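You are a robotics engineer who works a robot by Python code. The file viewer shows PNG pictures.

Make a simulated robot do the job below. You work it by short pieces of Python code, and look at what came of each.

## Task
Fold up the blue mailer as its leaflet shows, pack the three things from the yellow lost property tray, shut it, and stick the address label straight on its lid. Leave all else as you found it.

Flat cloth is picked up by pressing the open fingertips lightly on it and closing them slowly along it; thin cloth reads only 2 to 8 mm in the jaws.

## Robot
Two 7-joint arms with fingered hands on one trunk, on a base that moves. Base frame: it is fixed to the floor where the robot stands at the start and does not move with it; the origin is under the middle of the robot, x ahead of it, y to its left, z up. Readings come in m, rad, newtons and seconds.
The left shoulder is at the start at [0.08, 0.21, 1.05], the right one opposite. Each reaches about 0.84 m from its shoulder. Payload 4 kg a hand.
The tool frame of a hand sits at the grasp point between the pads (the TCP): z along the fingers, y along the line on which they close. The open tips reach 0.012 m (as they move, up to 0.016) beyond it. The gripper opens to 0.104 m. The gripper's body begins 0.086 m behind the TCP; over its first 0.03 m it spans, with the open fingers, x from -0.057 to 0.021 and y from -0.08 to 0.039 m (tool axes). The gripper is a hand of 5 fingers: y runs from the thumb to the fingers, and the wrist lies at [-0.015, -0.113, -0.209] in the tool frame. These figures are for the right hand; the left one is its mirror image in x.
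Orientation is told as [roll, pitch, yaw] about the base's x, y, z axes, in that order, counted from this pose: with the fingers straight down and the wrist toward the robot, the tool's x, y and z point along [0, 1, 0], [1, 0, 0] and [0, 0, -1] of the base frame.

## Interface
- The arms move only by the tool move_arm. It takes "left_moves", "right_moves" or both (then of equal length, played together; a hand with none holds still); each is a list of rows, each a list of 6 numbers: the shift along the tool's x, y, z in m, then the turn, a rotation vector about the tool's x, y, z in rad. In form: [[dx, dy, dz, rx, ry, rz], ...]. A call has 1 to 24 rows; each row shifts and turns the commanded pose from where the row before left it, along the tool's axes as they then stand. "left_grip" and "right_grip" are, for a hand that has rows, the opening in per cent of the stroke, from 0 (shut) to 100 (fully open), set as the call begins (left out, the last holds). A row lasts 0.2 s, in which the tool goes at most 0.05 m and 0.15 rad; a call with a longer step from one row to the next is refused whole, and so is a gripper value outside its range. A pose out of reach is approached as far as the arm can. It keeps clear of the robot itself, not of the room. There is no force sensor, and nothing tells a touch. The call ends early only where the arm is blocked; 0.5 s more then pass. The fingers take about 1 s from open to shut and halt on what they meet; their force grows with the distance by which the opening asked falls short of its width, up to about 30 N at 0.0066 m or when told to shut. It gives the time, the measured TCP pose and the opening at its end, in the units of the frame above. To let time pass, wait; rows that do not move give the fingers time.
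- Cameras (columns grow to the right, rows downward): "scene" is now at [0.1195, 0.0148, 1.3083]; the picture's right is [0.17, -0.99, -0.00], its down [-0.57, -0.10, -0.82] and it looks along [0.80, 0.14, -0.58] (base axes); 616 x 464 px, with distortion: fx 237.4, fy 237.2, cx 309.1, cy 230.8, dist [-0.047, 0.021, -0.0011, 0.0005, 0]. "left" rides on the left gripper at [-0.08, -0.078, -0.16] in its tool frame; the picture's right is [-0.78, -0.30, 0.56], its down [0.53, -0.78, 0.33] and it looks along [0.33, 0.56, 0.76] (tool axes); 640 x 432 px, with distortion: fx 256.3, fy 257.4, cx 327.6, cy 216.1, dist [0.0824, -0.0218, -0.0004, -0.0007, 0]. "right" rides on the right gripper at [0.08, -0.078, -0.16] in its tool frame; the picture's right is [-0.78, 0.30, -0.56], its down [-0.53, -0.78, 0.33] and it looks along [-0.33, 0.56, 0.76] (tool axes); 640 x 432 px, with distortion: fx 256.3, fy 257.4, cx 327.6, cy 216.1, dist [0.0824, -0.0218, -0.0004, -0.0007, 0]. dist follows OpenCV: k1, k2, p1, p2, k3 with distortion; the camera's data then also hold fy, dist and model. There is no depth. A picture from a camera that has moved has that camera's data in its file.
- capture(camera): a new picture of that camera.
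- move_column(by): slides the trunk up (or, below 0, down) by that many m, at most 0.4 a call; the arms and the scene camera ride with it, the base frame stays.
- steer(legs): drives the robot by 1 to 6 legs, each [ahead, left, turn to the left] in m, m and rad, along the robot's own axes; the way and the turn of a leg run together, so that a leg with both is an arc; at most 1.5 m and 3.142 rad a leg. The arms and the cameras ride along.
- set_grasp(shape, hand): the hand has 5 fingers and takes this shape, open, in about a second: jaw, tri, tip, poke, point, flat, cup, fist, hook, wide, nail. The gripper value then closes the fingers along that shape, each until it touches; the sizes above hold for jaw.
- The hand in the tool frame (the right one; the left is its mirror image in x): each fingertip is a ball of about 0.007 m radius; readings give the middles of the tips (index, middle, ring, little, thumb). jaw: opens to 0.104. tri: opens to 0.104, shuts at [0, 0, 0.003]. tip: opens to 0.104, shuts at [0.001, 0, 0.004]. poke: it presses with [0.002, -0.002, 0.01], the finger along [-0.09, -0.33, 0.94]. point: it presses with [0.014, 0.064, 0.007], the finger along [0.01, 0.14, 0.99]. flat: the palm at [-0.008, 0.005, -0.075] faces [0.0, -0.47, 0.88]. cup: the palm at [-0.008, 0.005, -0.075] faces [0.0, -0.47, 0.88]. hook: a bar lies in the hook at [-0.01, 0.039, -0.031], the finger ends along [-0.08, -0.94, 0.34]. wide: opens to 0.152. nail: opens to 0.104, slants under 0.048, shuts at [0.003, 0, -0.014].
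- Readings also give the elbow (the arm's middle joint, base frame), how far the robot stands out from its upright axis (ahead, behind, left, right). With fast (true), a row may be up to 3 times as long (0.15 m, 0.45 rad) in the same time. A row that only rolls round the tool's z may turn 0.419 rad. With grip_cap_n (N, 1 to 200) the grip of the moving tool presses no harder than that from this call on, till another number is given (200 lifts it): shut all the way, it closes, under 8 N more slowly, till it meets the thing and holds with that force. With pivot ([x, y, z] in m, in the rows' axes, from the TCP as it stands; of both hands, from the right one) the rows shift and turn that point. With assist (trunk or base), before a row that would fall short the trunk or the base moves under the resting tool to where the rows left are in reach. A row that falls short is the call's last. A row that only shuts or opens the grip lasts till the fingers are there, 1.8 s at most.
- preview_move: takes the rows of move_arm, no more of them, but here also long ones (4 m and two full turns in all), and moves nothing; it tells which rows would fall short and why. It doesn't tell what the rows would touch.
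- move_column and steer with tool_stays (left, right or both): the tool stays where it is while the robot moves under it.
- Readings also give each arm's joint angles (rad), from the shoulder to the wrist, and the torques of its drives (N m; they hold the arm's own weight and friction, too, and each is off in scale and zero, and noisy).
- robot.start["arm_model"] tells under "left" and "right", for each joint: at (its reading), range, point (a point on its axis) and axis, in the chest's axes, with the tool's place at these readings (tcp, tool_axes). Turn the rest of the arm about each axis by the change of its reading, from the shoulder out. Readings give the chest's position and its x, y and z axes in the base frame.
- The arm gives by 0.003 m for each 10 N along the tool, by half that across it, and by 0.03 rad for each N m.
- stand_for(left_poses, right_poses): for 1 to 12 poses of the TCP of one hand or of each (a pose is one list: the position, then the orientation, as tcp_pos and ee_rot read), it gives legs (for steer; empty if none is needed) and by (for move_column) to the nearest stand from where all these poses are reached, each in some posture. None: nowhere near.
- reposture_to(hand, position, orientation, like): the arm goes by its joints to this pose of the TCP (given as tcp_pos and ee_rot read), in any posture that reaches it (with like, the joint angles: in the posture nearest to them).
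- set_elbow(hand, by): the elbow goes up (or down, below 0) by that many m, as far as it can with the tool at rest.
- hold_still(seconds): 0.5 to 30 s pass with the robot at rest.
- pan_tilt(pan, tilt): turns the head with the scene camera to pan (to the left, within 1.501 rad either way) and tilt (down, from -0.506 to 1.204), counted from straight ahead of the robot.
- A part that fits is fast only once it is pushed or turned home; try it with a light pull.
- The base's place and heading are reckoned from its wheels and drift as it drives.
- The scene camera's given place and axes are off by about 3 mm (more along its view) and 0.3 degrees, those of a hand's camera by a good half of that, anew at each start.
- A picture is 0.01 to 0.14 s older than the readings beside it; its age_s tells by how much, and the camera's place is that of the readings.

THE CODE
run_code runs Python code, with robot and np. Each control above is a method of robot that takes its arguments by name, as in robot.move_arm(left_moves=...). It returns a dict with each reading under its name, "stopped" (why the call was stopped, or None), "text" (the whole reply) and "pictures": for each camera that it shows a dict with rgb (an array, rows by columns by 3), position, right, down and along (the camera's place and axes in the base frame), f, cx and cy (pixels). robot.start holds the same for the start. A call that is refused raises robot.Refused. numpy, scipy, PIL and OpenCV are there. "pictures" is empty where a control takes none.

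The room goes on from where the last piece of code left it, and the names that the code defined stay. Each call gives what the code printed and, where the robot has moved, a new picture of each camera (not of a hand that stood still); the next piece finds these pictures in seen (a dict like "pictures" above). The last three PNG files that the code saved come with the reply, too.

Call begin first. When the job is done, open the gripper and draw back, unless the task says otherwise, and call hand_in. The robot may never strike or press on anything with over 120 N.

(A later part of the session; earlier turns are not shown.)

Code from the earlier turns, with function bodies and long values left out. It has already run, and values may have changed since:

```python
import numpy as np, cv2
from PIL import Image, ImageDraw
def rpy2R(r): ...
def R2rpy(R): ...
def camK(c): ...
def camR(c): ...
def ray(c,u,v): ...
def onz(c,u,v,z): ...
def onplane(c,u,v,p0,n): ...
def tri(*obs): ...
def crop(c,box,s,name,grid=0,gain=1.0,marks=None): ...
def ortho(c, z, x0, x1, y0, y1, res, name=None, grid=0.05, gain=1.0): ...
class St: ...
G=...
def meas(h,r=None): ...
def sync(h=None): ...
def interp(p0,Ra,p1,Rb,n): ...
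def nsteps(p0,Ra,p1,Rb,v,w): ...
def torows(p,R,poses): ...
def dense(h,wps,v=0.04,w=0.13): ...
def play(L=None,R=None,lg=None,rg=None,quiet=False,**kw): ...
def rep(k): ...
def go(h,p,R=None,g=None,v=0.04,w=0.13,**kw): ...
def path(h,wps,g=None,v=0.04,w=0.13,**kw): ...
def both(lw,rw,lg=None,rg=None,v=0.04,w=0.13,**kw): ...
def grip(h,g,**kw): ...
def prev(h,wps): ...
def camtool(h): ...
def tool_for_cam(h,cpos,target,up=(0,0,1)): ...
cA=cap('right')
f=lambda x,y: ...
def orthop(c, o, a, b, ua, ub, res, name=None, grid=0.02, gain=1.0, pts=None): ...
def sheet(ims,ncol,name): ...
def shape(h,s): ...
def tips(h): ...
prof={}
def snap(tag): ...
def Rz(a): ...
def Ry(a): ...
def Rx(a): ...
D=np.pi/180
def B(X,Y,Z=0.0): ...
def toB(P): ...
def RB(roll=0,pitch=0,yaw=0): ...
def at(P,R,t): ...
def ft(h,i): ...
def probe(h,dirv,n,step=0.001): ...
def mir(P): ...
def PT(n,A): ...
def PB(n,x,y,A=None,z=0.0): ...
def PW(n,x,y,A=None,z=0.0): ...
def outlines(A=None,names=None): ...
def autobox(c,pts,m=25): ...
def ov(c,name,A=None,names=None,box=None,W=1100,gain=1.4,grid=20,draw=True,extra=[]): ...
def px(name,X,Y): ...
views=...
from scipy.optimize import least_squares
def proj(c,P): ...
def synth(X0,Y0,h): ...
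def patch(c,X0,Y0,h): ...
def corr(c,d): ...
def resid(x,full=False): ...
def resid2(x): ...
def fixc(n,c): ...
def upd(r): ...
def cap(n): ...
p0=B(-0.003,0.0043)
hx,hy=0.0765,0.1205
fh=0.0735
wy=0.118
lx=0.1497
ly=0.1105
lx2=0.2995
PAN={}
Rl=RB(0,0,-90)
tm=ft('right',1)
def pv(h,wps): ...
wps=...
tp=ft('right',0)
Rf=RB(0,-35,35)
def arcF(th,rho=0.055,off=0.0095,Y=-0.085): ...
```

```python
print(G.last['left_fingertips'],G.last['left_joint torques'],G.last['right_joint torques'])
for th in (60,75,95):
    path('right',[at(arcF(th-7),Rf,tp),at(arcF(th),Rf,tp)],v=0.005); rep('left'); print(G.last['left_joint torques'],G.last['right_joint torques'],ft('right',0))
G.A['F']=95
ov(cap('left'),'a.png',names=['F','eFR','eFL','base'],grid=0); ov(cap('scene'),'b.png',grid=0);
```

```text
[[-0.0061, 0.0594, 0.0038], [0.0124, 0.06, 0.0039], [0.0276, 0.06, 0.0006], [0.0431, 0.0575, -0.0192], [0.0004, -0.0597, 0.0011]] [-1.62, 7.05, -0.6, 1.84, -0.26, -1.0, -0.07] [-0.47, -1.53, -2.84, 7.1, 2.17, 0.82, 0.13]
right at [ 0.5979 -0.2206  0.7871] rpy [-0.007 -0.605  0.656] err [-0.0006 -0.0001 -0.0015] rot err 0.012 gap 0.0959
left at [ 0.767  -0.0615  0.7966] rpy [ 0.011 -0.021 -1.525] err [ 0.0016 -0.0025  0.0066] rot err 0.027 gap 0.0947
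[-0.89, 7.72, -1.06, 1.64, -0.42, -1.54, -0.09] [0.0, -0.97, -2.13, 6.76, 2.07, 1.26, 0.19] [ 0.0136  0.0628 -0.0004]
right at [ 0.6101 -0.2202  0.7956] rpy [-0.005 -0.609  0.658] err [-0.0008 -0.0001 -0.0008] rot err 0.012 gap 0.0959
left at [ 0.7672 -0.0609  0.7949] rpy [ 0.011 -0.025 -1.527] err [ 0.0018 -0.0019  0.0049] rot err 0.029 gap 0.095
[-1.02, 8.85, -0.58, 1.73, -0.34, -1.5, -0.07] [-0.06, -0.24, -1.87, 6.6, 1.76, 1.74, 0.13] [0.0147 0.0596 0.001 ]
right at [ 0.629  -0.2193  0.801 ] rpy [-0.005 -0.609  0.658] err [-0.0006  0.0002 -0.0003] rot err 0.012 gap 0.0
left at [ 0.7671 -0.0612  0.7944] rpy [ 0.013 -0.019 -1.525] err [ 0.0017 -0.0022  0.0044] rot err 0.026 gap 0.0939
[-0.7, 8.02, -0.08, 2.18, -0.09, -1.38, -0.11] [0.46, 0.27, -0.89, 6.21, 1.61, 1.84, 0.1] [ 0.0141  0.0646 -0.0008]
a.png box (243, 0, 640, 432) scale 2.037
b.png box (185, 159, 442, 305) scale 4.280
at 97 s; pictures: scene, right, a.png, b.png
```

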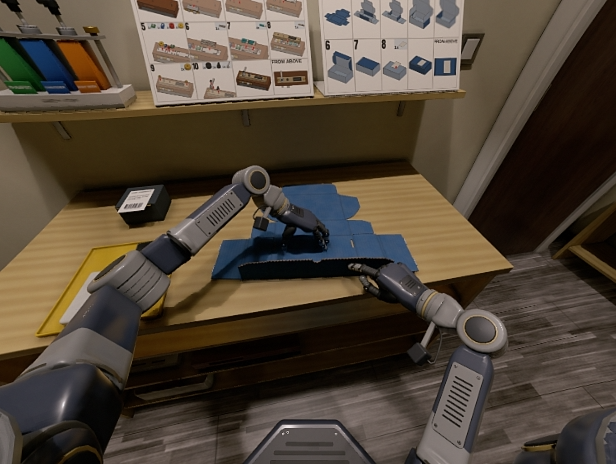

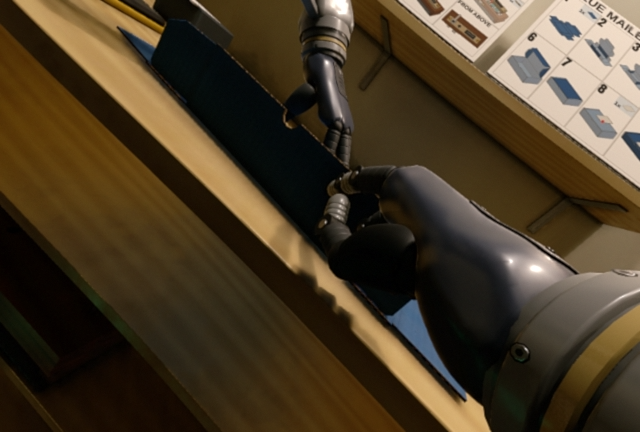

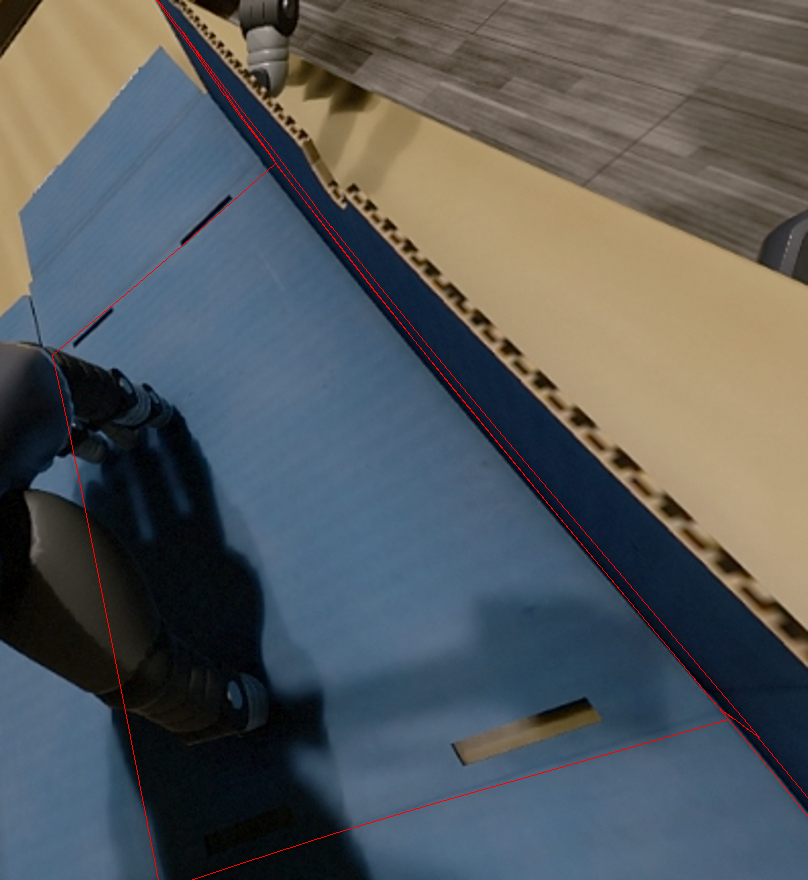

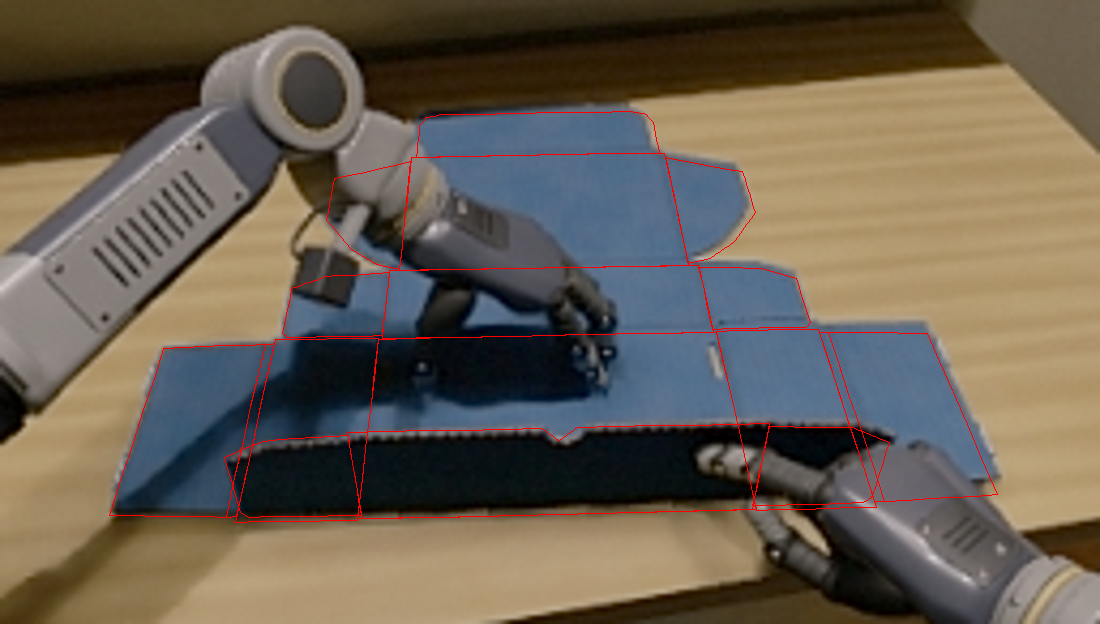

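```python
lib6=r'''
def fit(picks,free,fixbox=False,A=None,quiet=False,apply=True):
    # picks: (panel,x,y,(cam,u,v))
    A0=dict(G.A if A is None else A); b0=list(G.box)
    def f(v):
        A=dict(A0); A.update({k:v[3+i] for i,k in enumerate(free)})
        G.box=list(v[:3]); r=[]
        for n,x,y,(c,u,w) in picks: r+=list(np.nan_to_num(proj(c,PW(n,x,y,A))[0]-[u,w],nan=500))
        s=1e5 if fixbox else 20
        return np.r_[r,(v[:3]-b0)*[s,s,s/5],[(v[3+i]-A0.get(k,0))*0.003 for i,k in enumerate(free)]]
    so=least_squares(f,np.r_[b0,[A0.get(k,0) for k in free]],x_scale=[.001]*3+[1]*len(free)); r=f(so.x)
    res={k:round(float(so.x[3+i]),1) for i,k in enumerate(free)}
    if not quiet: print('box',so.x[:3],res,'res px',r[:2*len(picks)].round(1))
    if apply: G.A.update(res)
    else: G.box=b0
    return res
'''
open('lib6.py','w').write(lib6); exec(lib6)
path('right',[at(arcF(75),Rf,tp),at(arcF(55),Rf,tp),at(B(-0.17,-0.10,0.03),Rf,tp)],v=0.012)
upd(robot.hold_still(seconds=1))
ov(cap('left'),'a.png',names=['base'],grid=0,box=(200,0,640,432)); ov(cap('scene'),'b.png',grid=0,draw=False); ov(cap('right'),'c.png',grid=0,draw=False,box=(100,0,500,432));
```

```text
right at [ 0.5403 -0.2366  0.776 ] rpy [-0.003 -0.61   0.646] err [-0.001   0.0008  0.0003] rot err 0.003 gap 0.0
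a.png box (200, 0, 640, 432) scale 2.037
b.png box (185, 159, 442, 305) scale 4.280
c.png box (100, 0, 500, 432) scale 2.037
at 103 s; pictures: scene, right, a.png, b.png, c.png
```

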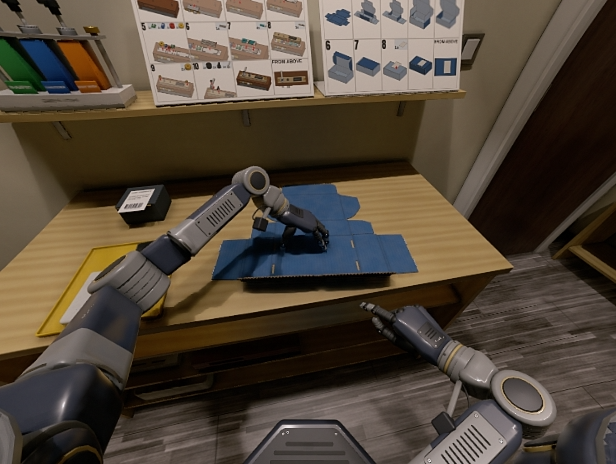

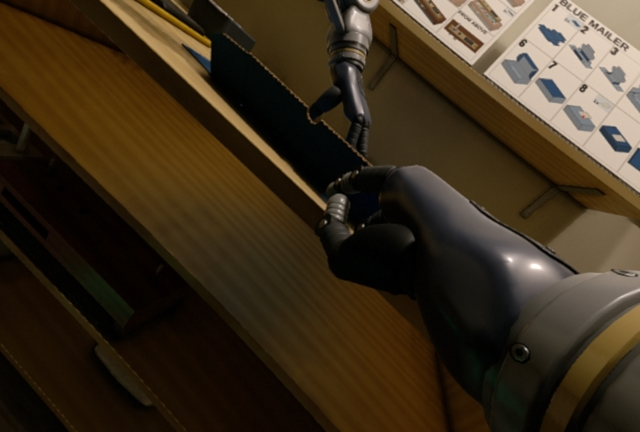

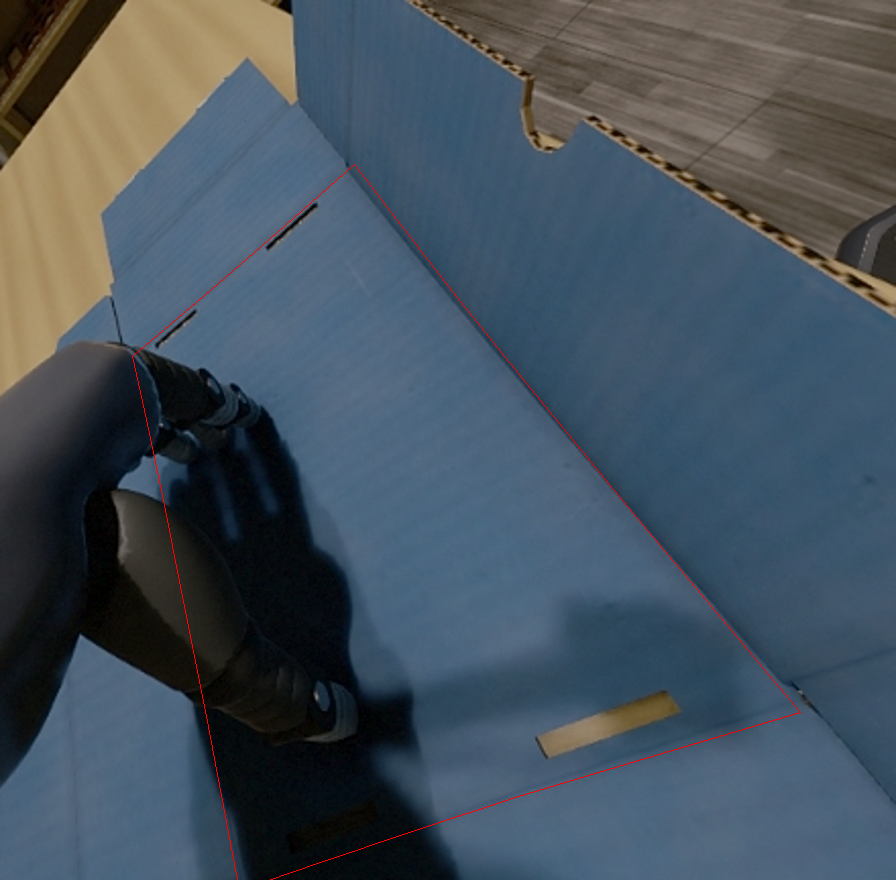

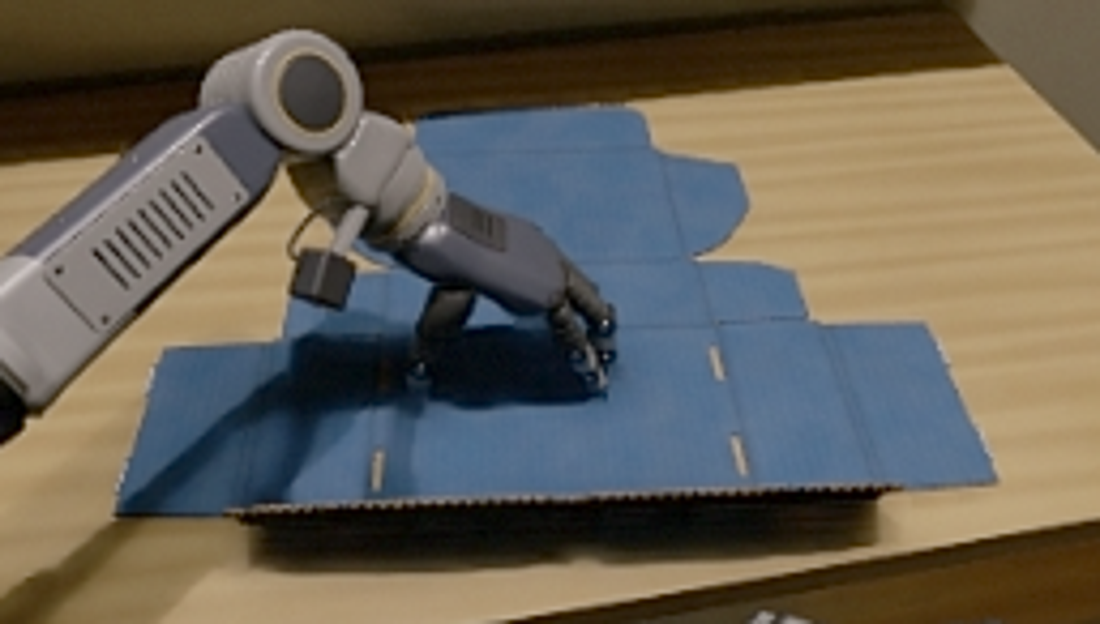

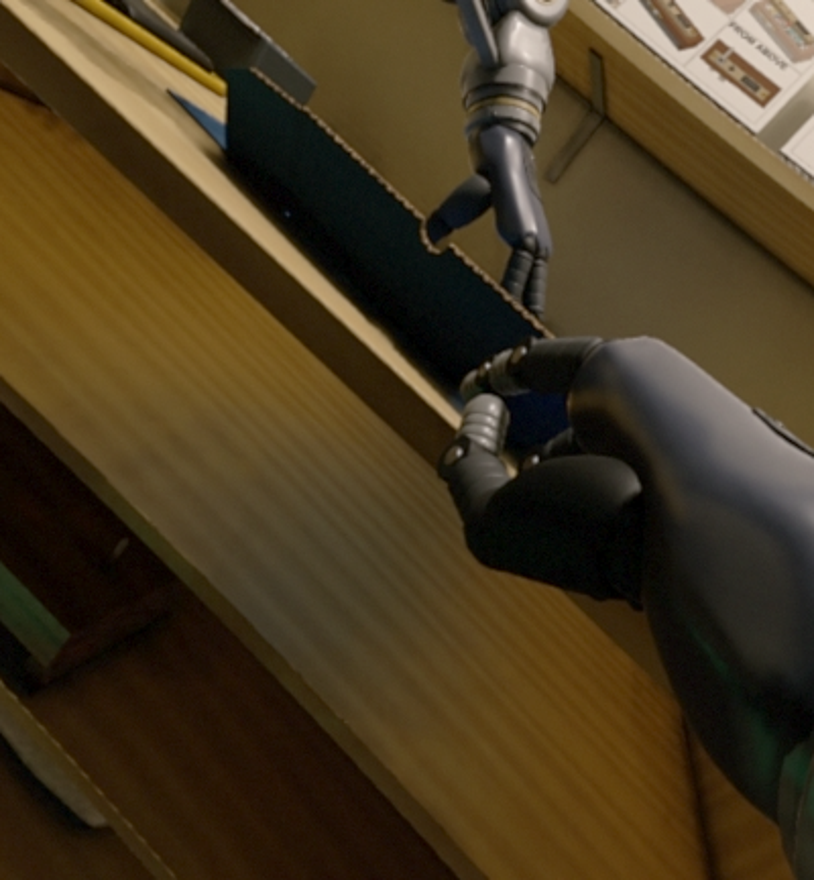

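```python
G.A['F']=55
fit([('F',-hx-fh,0.01,px('a.png',586,124)),('F',-hx-fh,-0.01,px('a.png',524,80)),('IR',-0.071,-0.272,px('a.png',248,58)),('IR',0.071,-0.272,px('a.png',102,214)),
('base',-0.04,0.1145,px('a.png',608,724)),('IL',-0.071,0.272,px('b.png',116,514)),('IR',-0.071,-0.272,px('b.png',998,481)),('IR',0.071,-0.272,px('b.png',925,322)),('IL',0.071,0.272,px('b.png',164,348)),('F',-hx-fh+0.01,0,px('c.png',436,250))],['F'])
```

```text
box [ 0.7427 -0.0899  0.0531] {'F': 61.5} res px [-3.3 -5.3  1.1 -0.7 -0.2  0.4 -0.7  1.2 -2.6  3.3 -1.1  1.7 -0.3  1.2 -0.4  1.1 -0.6  1.1 -2.3 -4.4]
at 103 s; pictures: none, as the robot has not moved
```

```python
boxnew=list(G.box); G.box=[p0[0],p0[1],0.0328]
path('right',[at(arcF(50),Rf,tp),at(arcF(65),Rf,tp),at(arcF(80),Rf,tp),at(arcF(95),Rf,tp)],v=0.01)
print(G.last['right_joint torques'],ft('right',0)); c_a=cap('left')
upd(robot.hold_still(seconds=15)); print(G.last['right_joint torques'],ft('right',0)); c_b=cap('left')
path('right',[at(arcF(75),Rf,tp),at(arcF(55),Rf,tp),at(B(-0.17,-0.10,0.03),Rf,tp)],v=0.012)
G.box=boxnew
c_c=cap('left'); upd(robot.hold_still(seconds=10)); c_d=cap('left')
sheet([Image.fromarray(c['rgb'][:300,250:]).resize((780,600)) for c in (c_a,c_b,c_c,c_d)],2,'b.png')
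ov(c_d,'a.png',names=['base','F'],grid=0,box=(200,0,640,432));
```

```text
right at [ 0.6269 -0.2189  0.8003] rpy [-0.006 -0.609  0.654] err [-0.0027  0.0006 -0.001 ] rot err 0.009 gap 0.096
[0.02, -0.31, -0.85, 5.36, 1.2, 1.5, 0.01] [0.0138 0.0616 0.0012]
[-0.14, 0.61, -1.69, 5.6, 0.81, 1.1, 0.08] [ 0.0136  0.0626 -0.0001]
right at [ 0.5405 -0.236   0.7749] rpy [-0.004 -0.609  0.648] err [-0.0008  0.0014 -0.0008] rot err 0.004 gap 0.096
a.png box (200, 0, 640, 432) scale 2.037
at 134 s; pictures: scene, right, left, b.png, a.png
```

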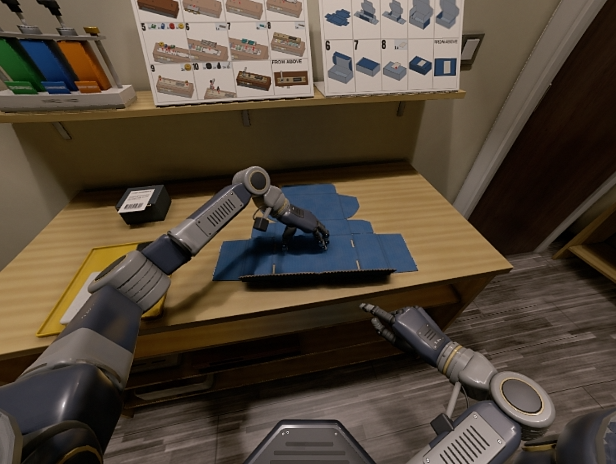

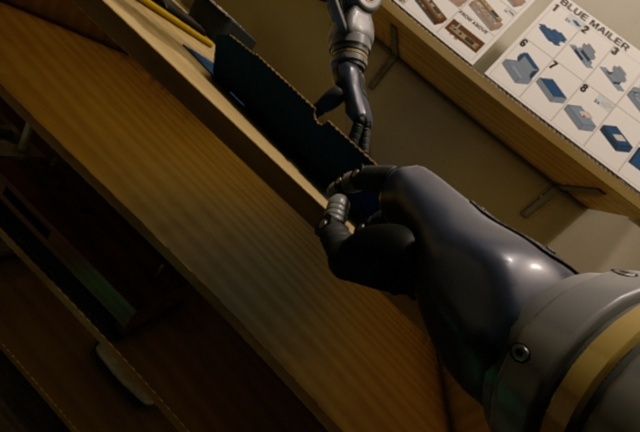

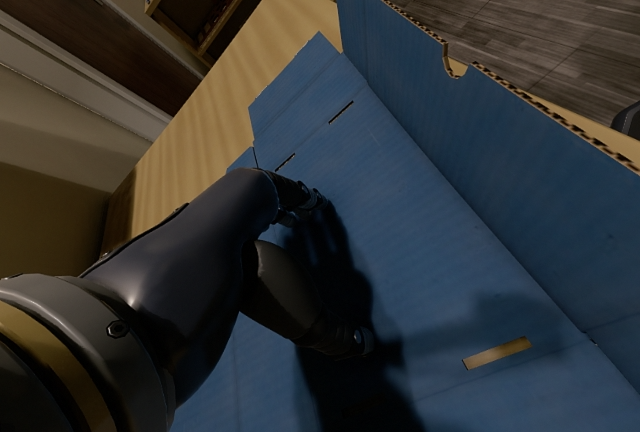

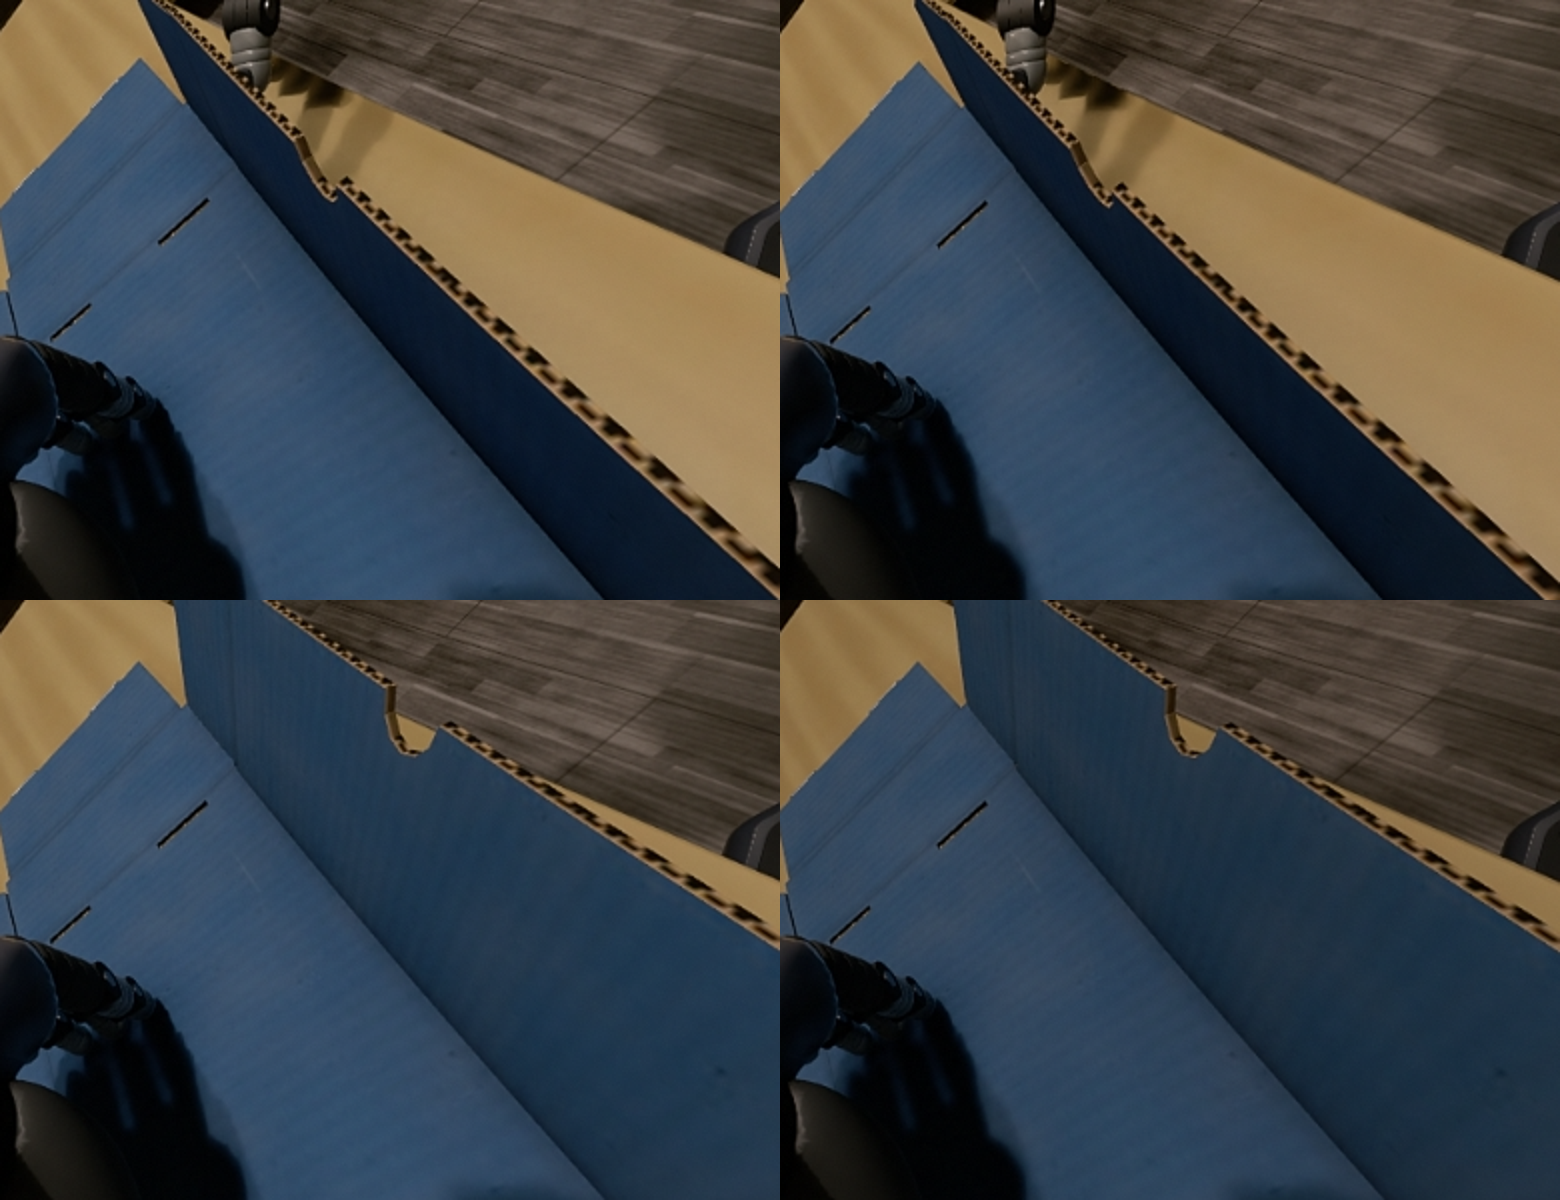

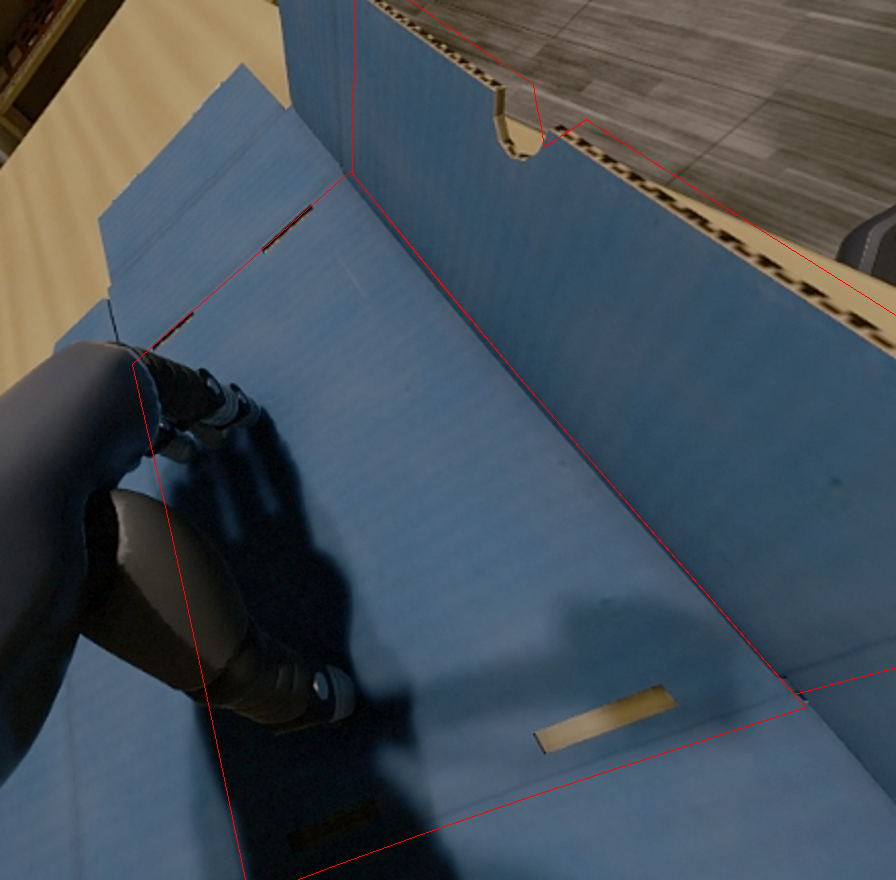

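```python
G.A['F']=66
path('right',[(G.cmd['right'][0]+[-0.01,-0.08,0.08],None),([0.56,-0.48,0.97],rpy2R([0,-0.2,0.5]))])
go('left',G.cmd['left'][0]+[0,0,0.04],v=0.01,quiet=True)
grip('left',100,quiet=True)
Rl=RB(0,0,-42)
path('left',[(B(0.0,0.0,0.05),Rl),(B(0.0,0.0,0.02),Rl)],quiet=True)
go('left',B(0,0,0.009),v=0.005)
p_l,R_l=G.cmd['left']
print(pv('left',[(p_l+[0.02,0.04,0],Rz(-43*D)@R_l)]))
```

```text
right at [ 0.5591 -0.4783  0.9697] rpy [-0.003 -0.205  0.504] err [-0.0009  0.0017 -0.0003] rot err 0.007 gap 0.096
left at [ 0.7431 -0.0905  0.7935] rpy [ 0.003 -0.01  -0.682] err [ 0.0004 -0.0006  0.0015] rot err 0.011 gap 0.102
every row is in reach
at 143 s; pictures: scene, right, left
```

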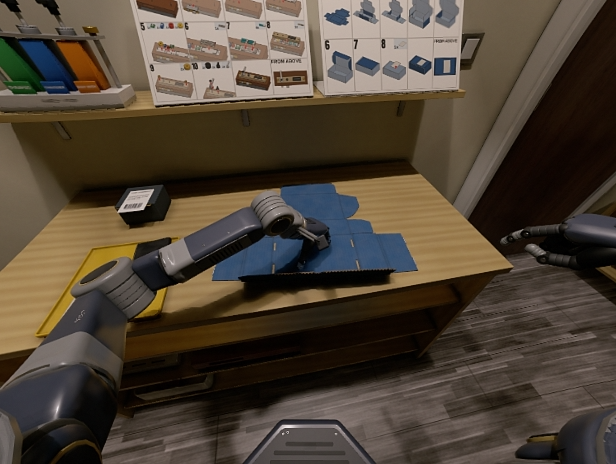

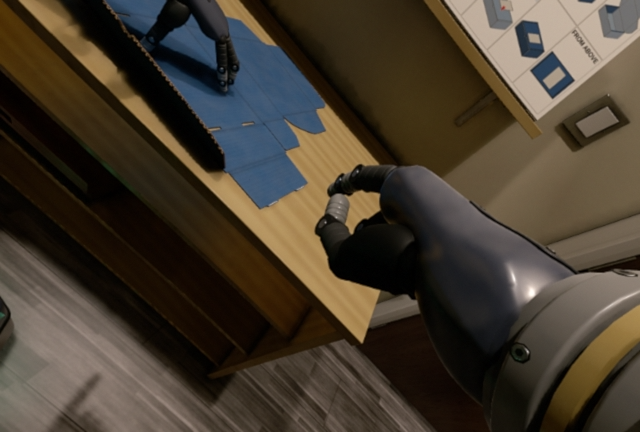

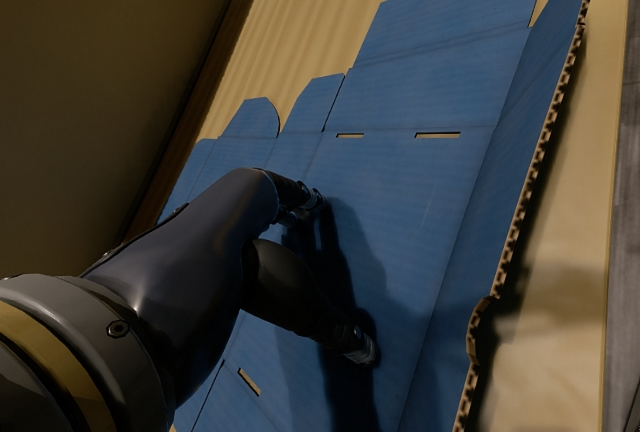

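```python
go('left',B(0,0,0.007),v=0.005)
p_l,R_l=G.cmd['left']
go('left',p_l+[0.02,0.04,0],Rz(-43*D)@R_l,v=0.005,w=0.04)
G.box=[G.box[0]+0.02,G.box[1]+0.04,G.box[2]-43*D]
ov(cap('scene'),'a.png',grid=0,W=1300);
```

```text
left at [ 0.7423 -0.0911  0.7926] rpy [ 0.004 -0.017 -0.682] err [-0.0004 -0.0012  0.0026] rot err 0.018 gap 0.1015
left at [ 0.7631 -0.053   0.7929] rpy [ 0.002 -0.017 -1.421] err [ 0.0004 -0.0031  0.0029] rot err 0.020 gap 0.0986
a.png box (197, 160, 423, 353) scale 5.389
at 148 s; pictures: scene, left, a.png
```

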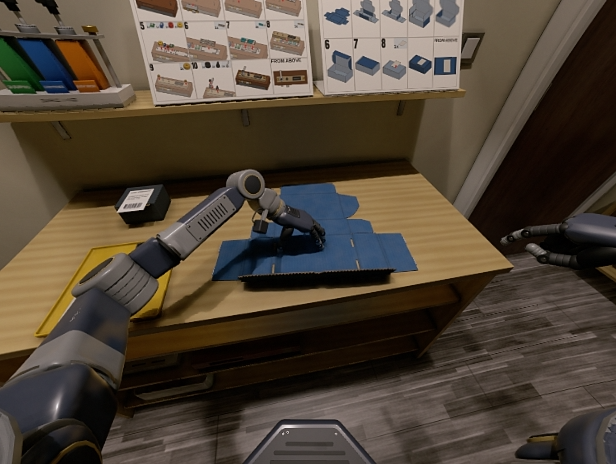

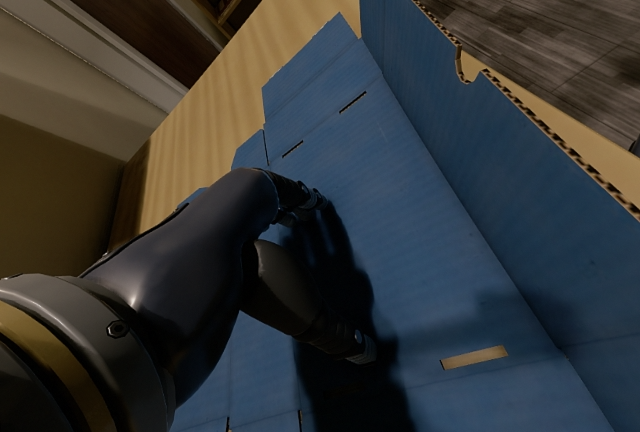

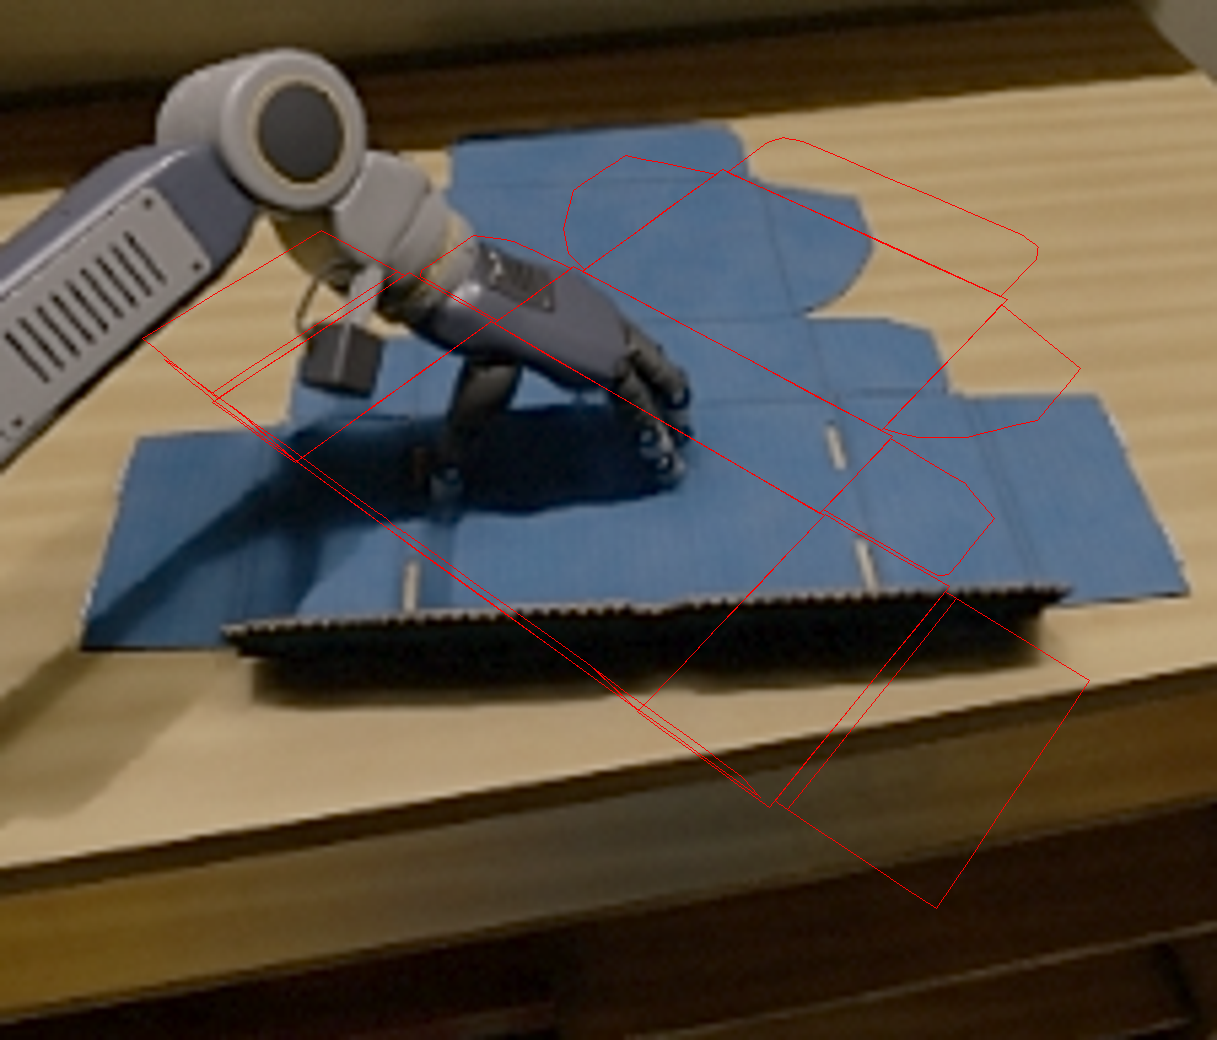

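```python
G.box=list(boxnew)
go('left',G.cmd['left'][0]+[0,0,0.12],v=0.02,quiet=True)
go('left',[0.62,0.17,0.98],rpy2R([0,0,-0.4]))
upd(robot.pan_tilt(pan=-0.1,tilt=1.05)); cs=cap('scene'); crop(cs,(100,150,600,464),2.5,'a.png',grid=20,gain=2.0)
cf=fixc('right',prof['flat'][0]) 
cr=cap('right'); crop(cr,(0,0,640,432),2,'b.png',grid=20,gain=2.0);
```

```text
left at [0.6192 0.1716 0.9788] rpy [ 0.002 -0.006 -0.397] err [-0.0008  0.0016 -0.0012] rot err 0.007 gap 0.0988
at 153 s; pictures: scene, left, a.png, b.png
```

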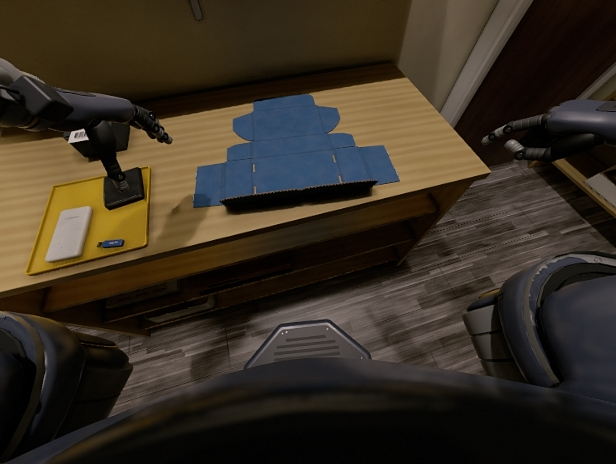

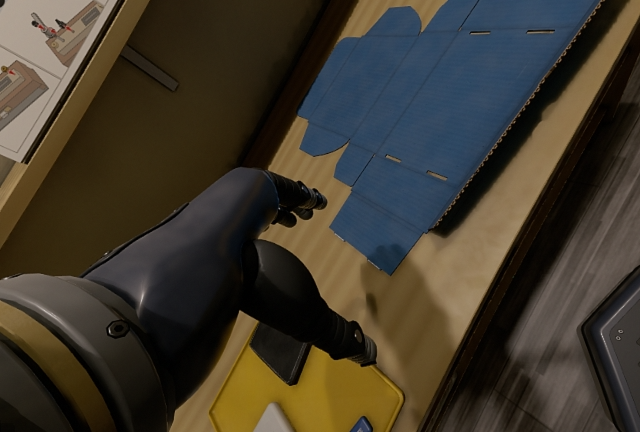

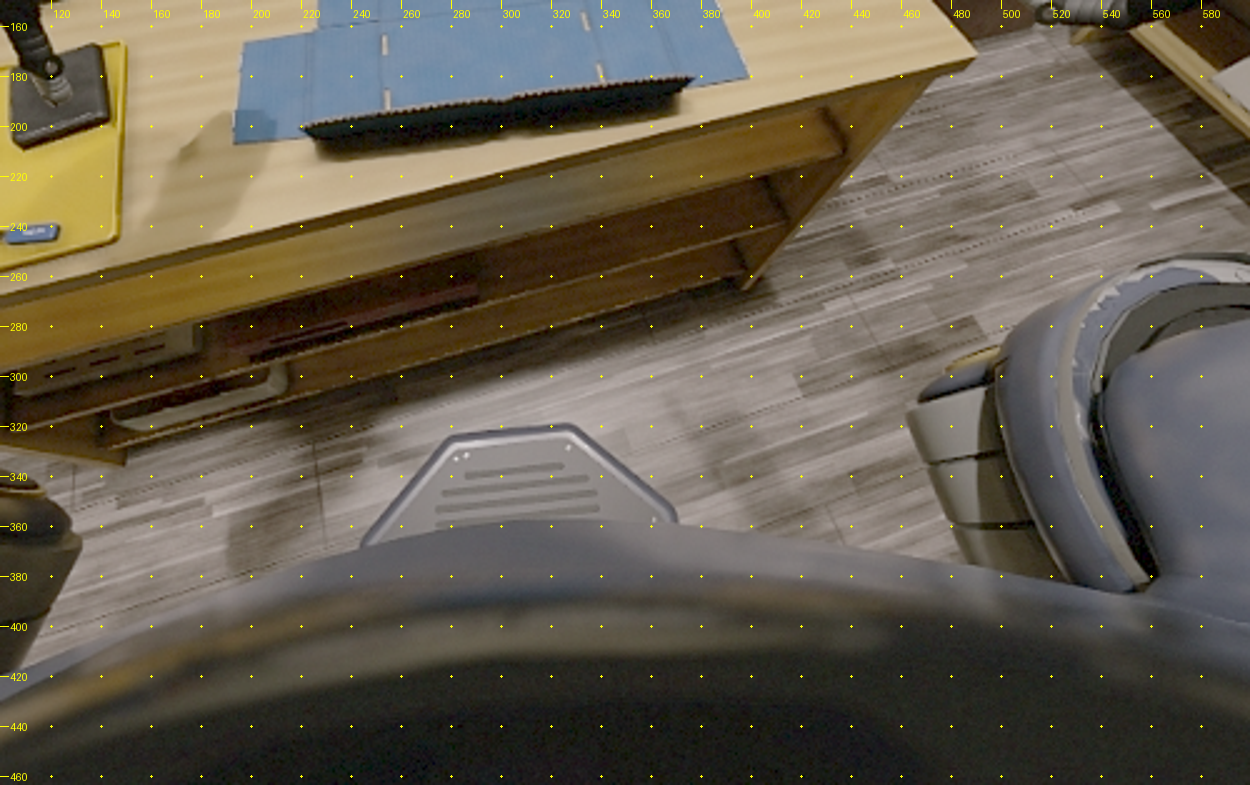

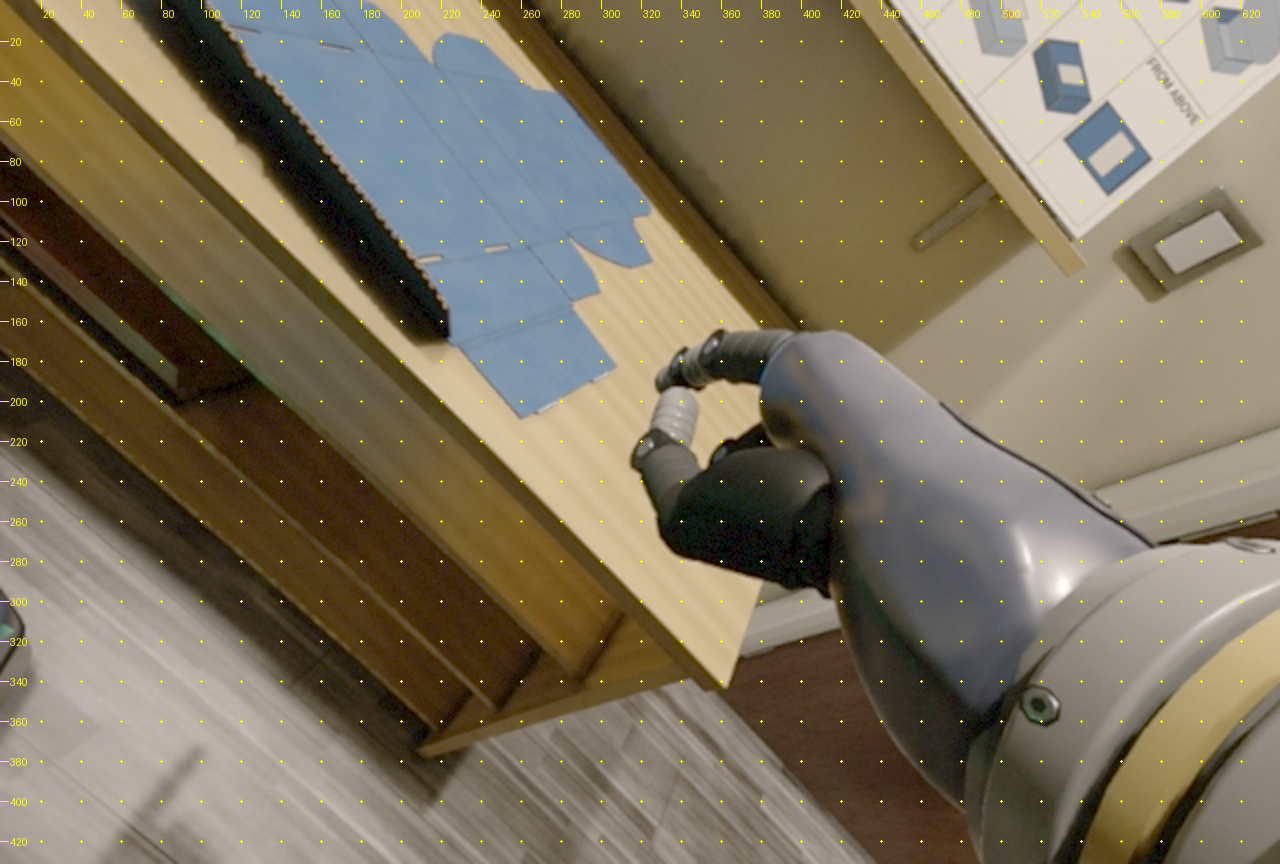

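```python
cl=cap('left')
print('base corner FL',tri((cs,279,324),(cl,581,326)),tri((cs,279,324),(fixc('right',cA),199,392)))
print('base corner FR',tri((cs,328,319),(fixc('right',cA),280,385)))
print('base side',onz(cs,370,356,0.25),onz(cs,244,367,0.25))
print('leg foot R',tri((cs,398,265),(cr,213,378)),'leg foot L',onz(cs,149,335,0))
print('low shelf',tri((cs,397,258),(cr,218,364)))
print('table corner',tri((cs,490,171),(cr,363,341)), onz(cs,100,267,0.7805))
print('shelf corner',tri((fixc('scene',views[19][1]),466,93),(cr,541,131)))
```

```text
base corner FL (array([0.4476, 0.0276, 0.2   ]), [0.0013, 0.0013]) (array([0.4392, 0.0262, 0.2676]), [0.0054, 0.0054])
base corner FR (array([ 0.441 , -0.1818,  0.2382]), [0.003, 0.003])
base side [ 0.2883 -0.321   0.25  ] [0.2958 0.161  0.25  ]
leg foot R (array([ 0.7264, -0.6348,  0.0085]), [0.0011, 0.0011]) leg foot L [0.4785 0.7044 0.    ]
low shelf (array([ 0.7312, -0.5976,  0.1069]), [0.0014, 0.0014])
table corner (array([ 0.7058, -0.6366,  0.7833]), [0.0008, 0.0008]) [0.515  0.3632 0.7805]
shelf corner (array([ 1.1064, -0.5513,  1.1088]), [0.0006, 0.0006])
at 153 s; pictures: none, as the robot has not moved
```

```python
def drive(x,y,h):
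    X,Y,H=G.last['robot x, y, heading']; d=Rz(H).T@np.array([x-X,y-Y,0]); legs=[]
    if np.hypot(*d[:2])>0.003: legs.append([float(d[0]),float(d[1]),0.0])
    if abs(h-H)>0.005: legs.append([0.0,0.0,float(h-H)])
    r=upd(robot.steer(legs=legs)); sync(); print(r['robot x, y, heading'])
def look(P):
    X,Y,H=G.last['robot x, y, heading']; c=np.array(G.last['chest position'])+Rz(H)@[0.11,0,0.26]; d=np.array(P)-c
    upd(robot.pan_tilt(pan=float(np.arctan2(d[1],d[0])-H),tilt=float(min(1.1,np.arctan2(-d[2],np.hypot(*d[:2]))))))
drive(0.335,-0.36,0.55)
look(B(0.05,0,0.05))
ov(cap('scene'),'a.png',grid=0,W=1300);
```

```text
[0.3369, -0.3566, 0.549]
a.png box (177, 142, 432, 340) scale 5.098
at 158 s; pictures: scene, right, left, a.png
```

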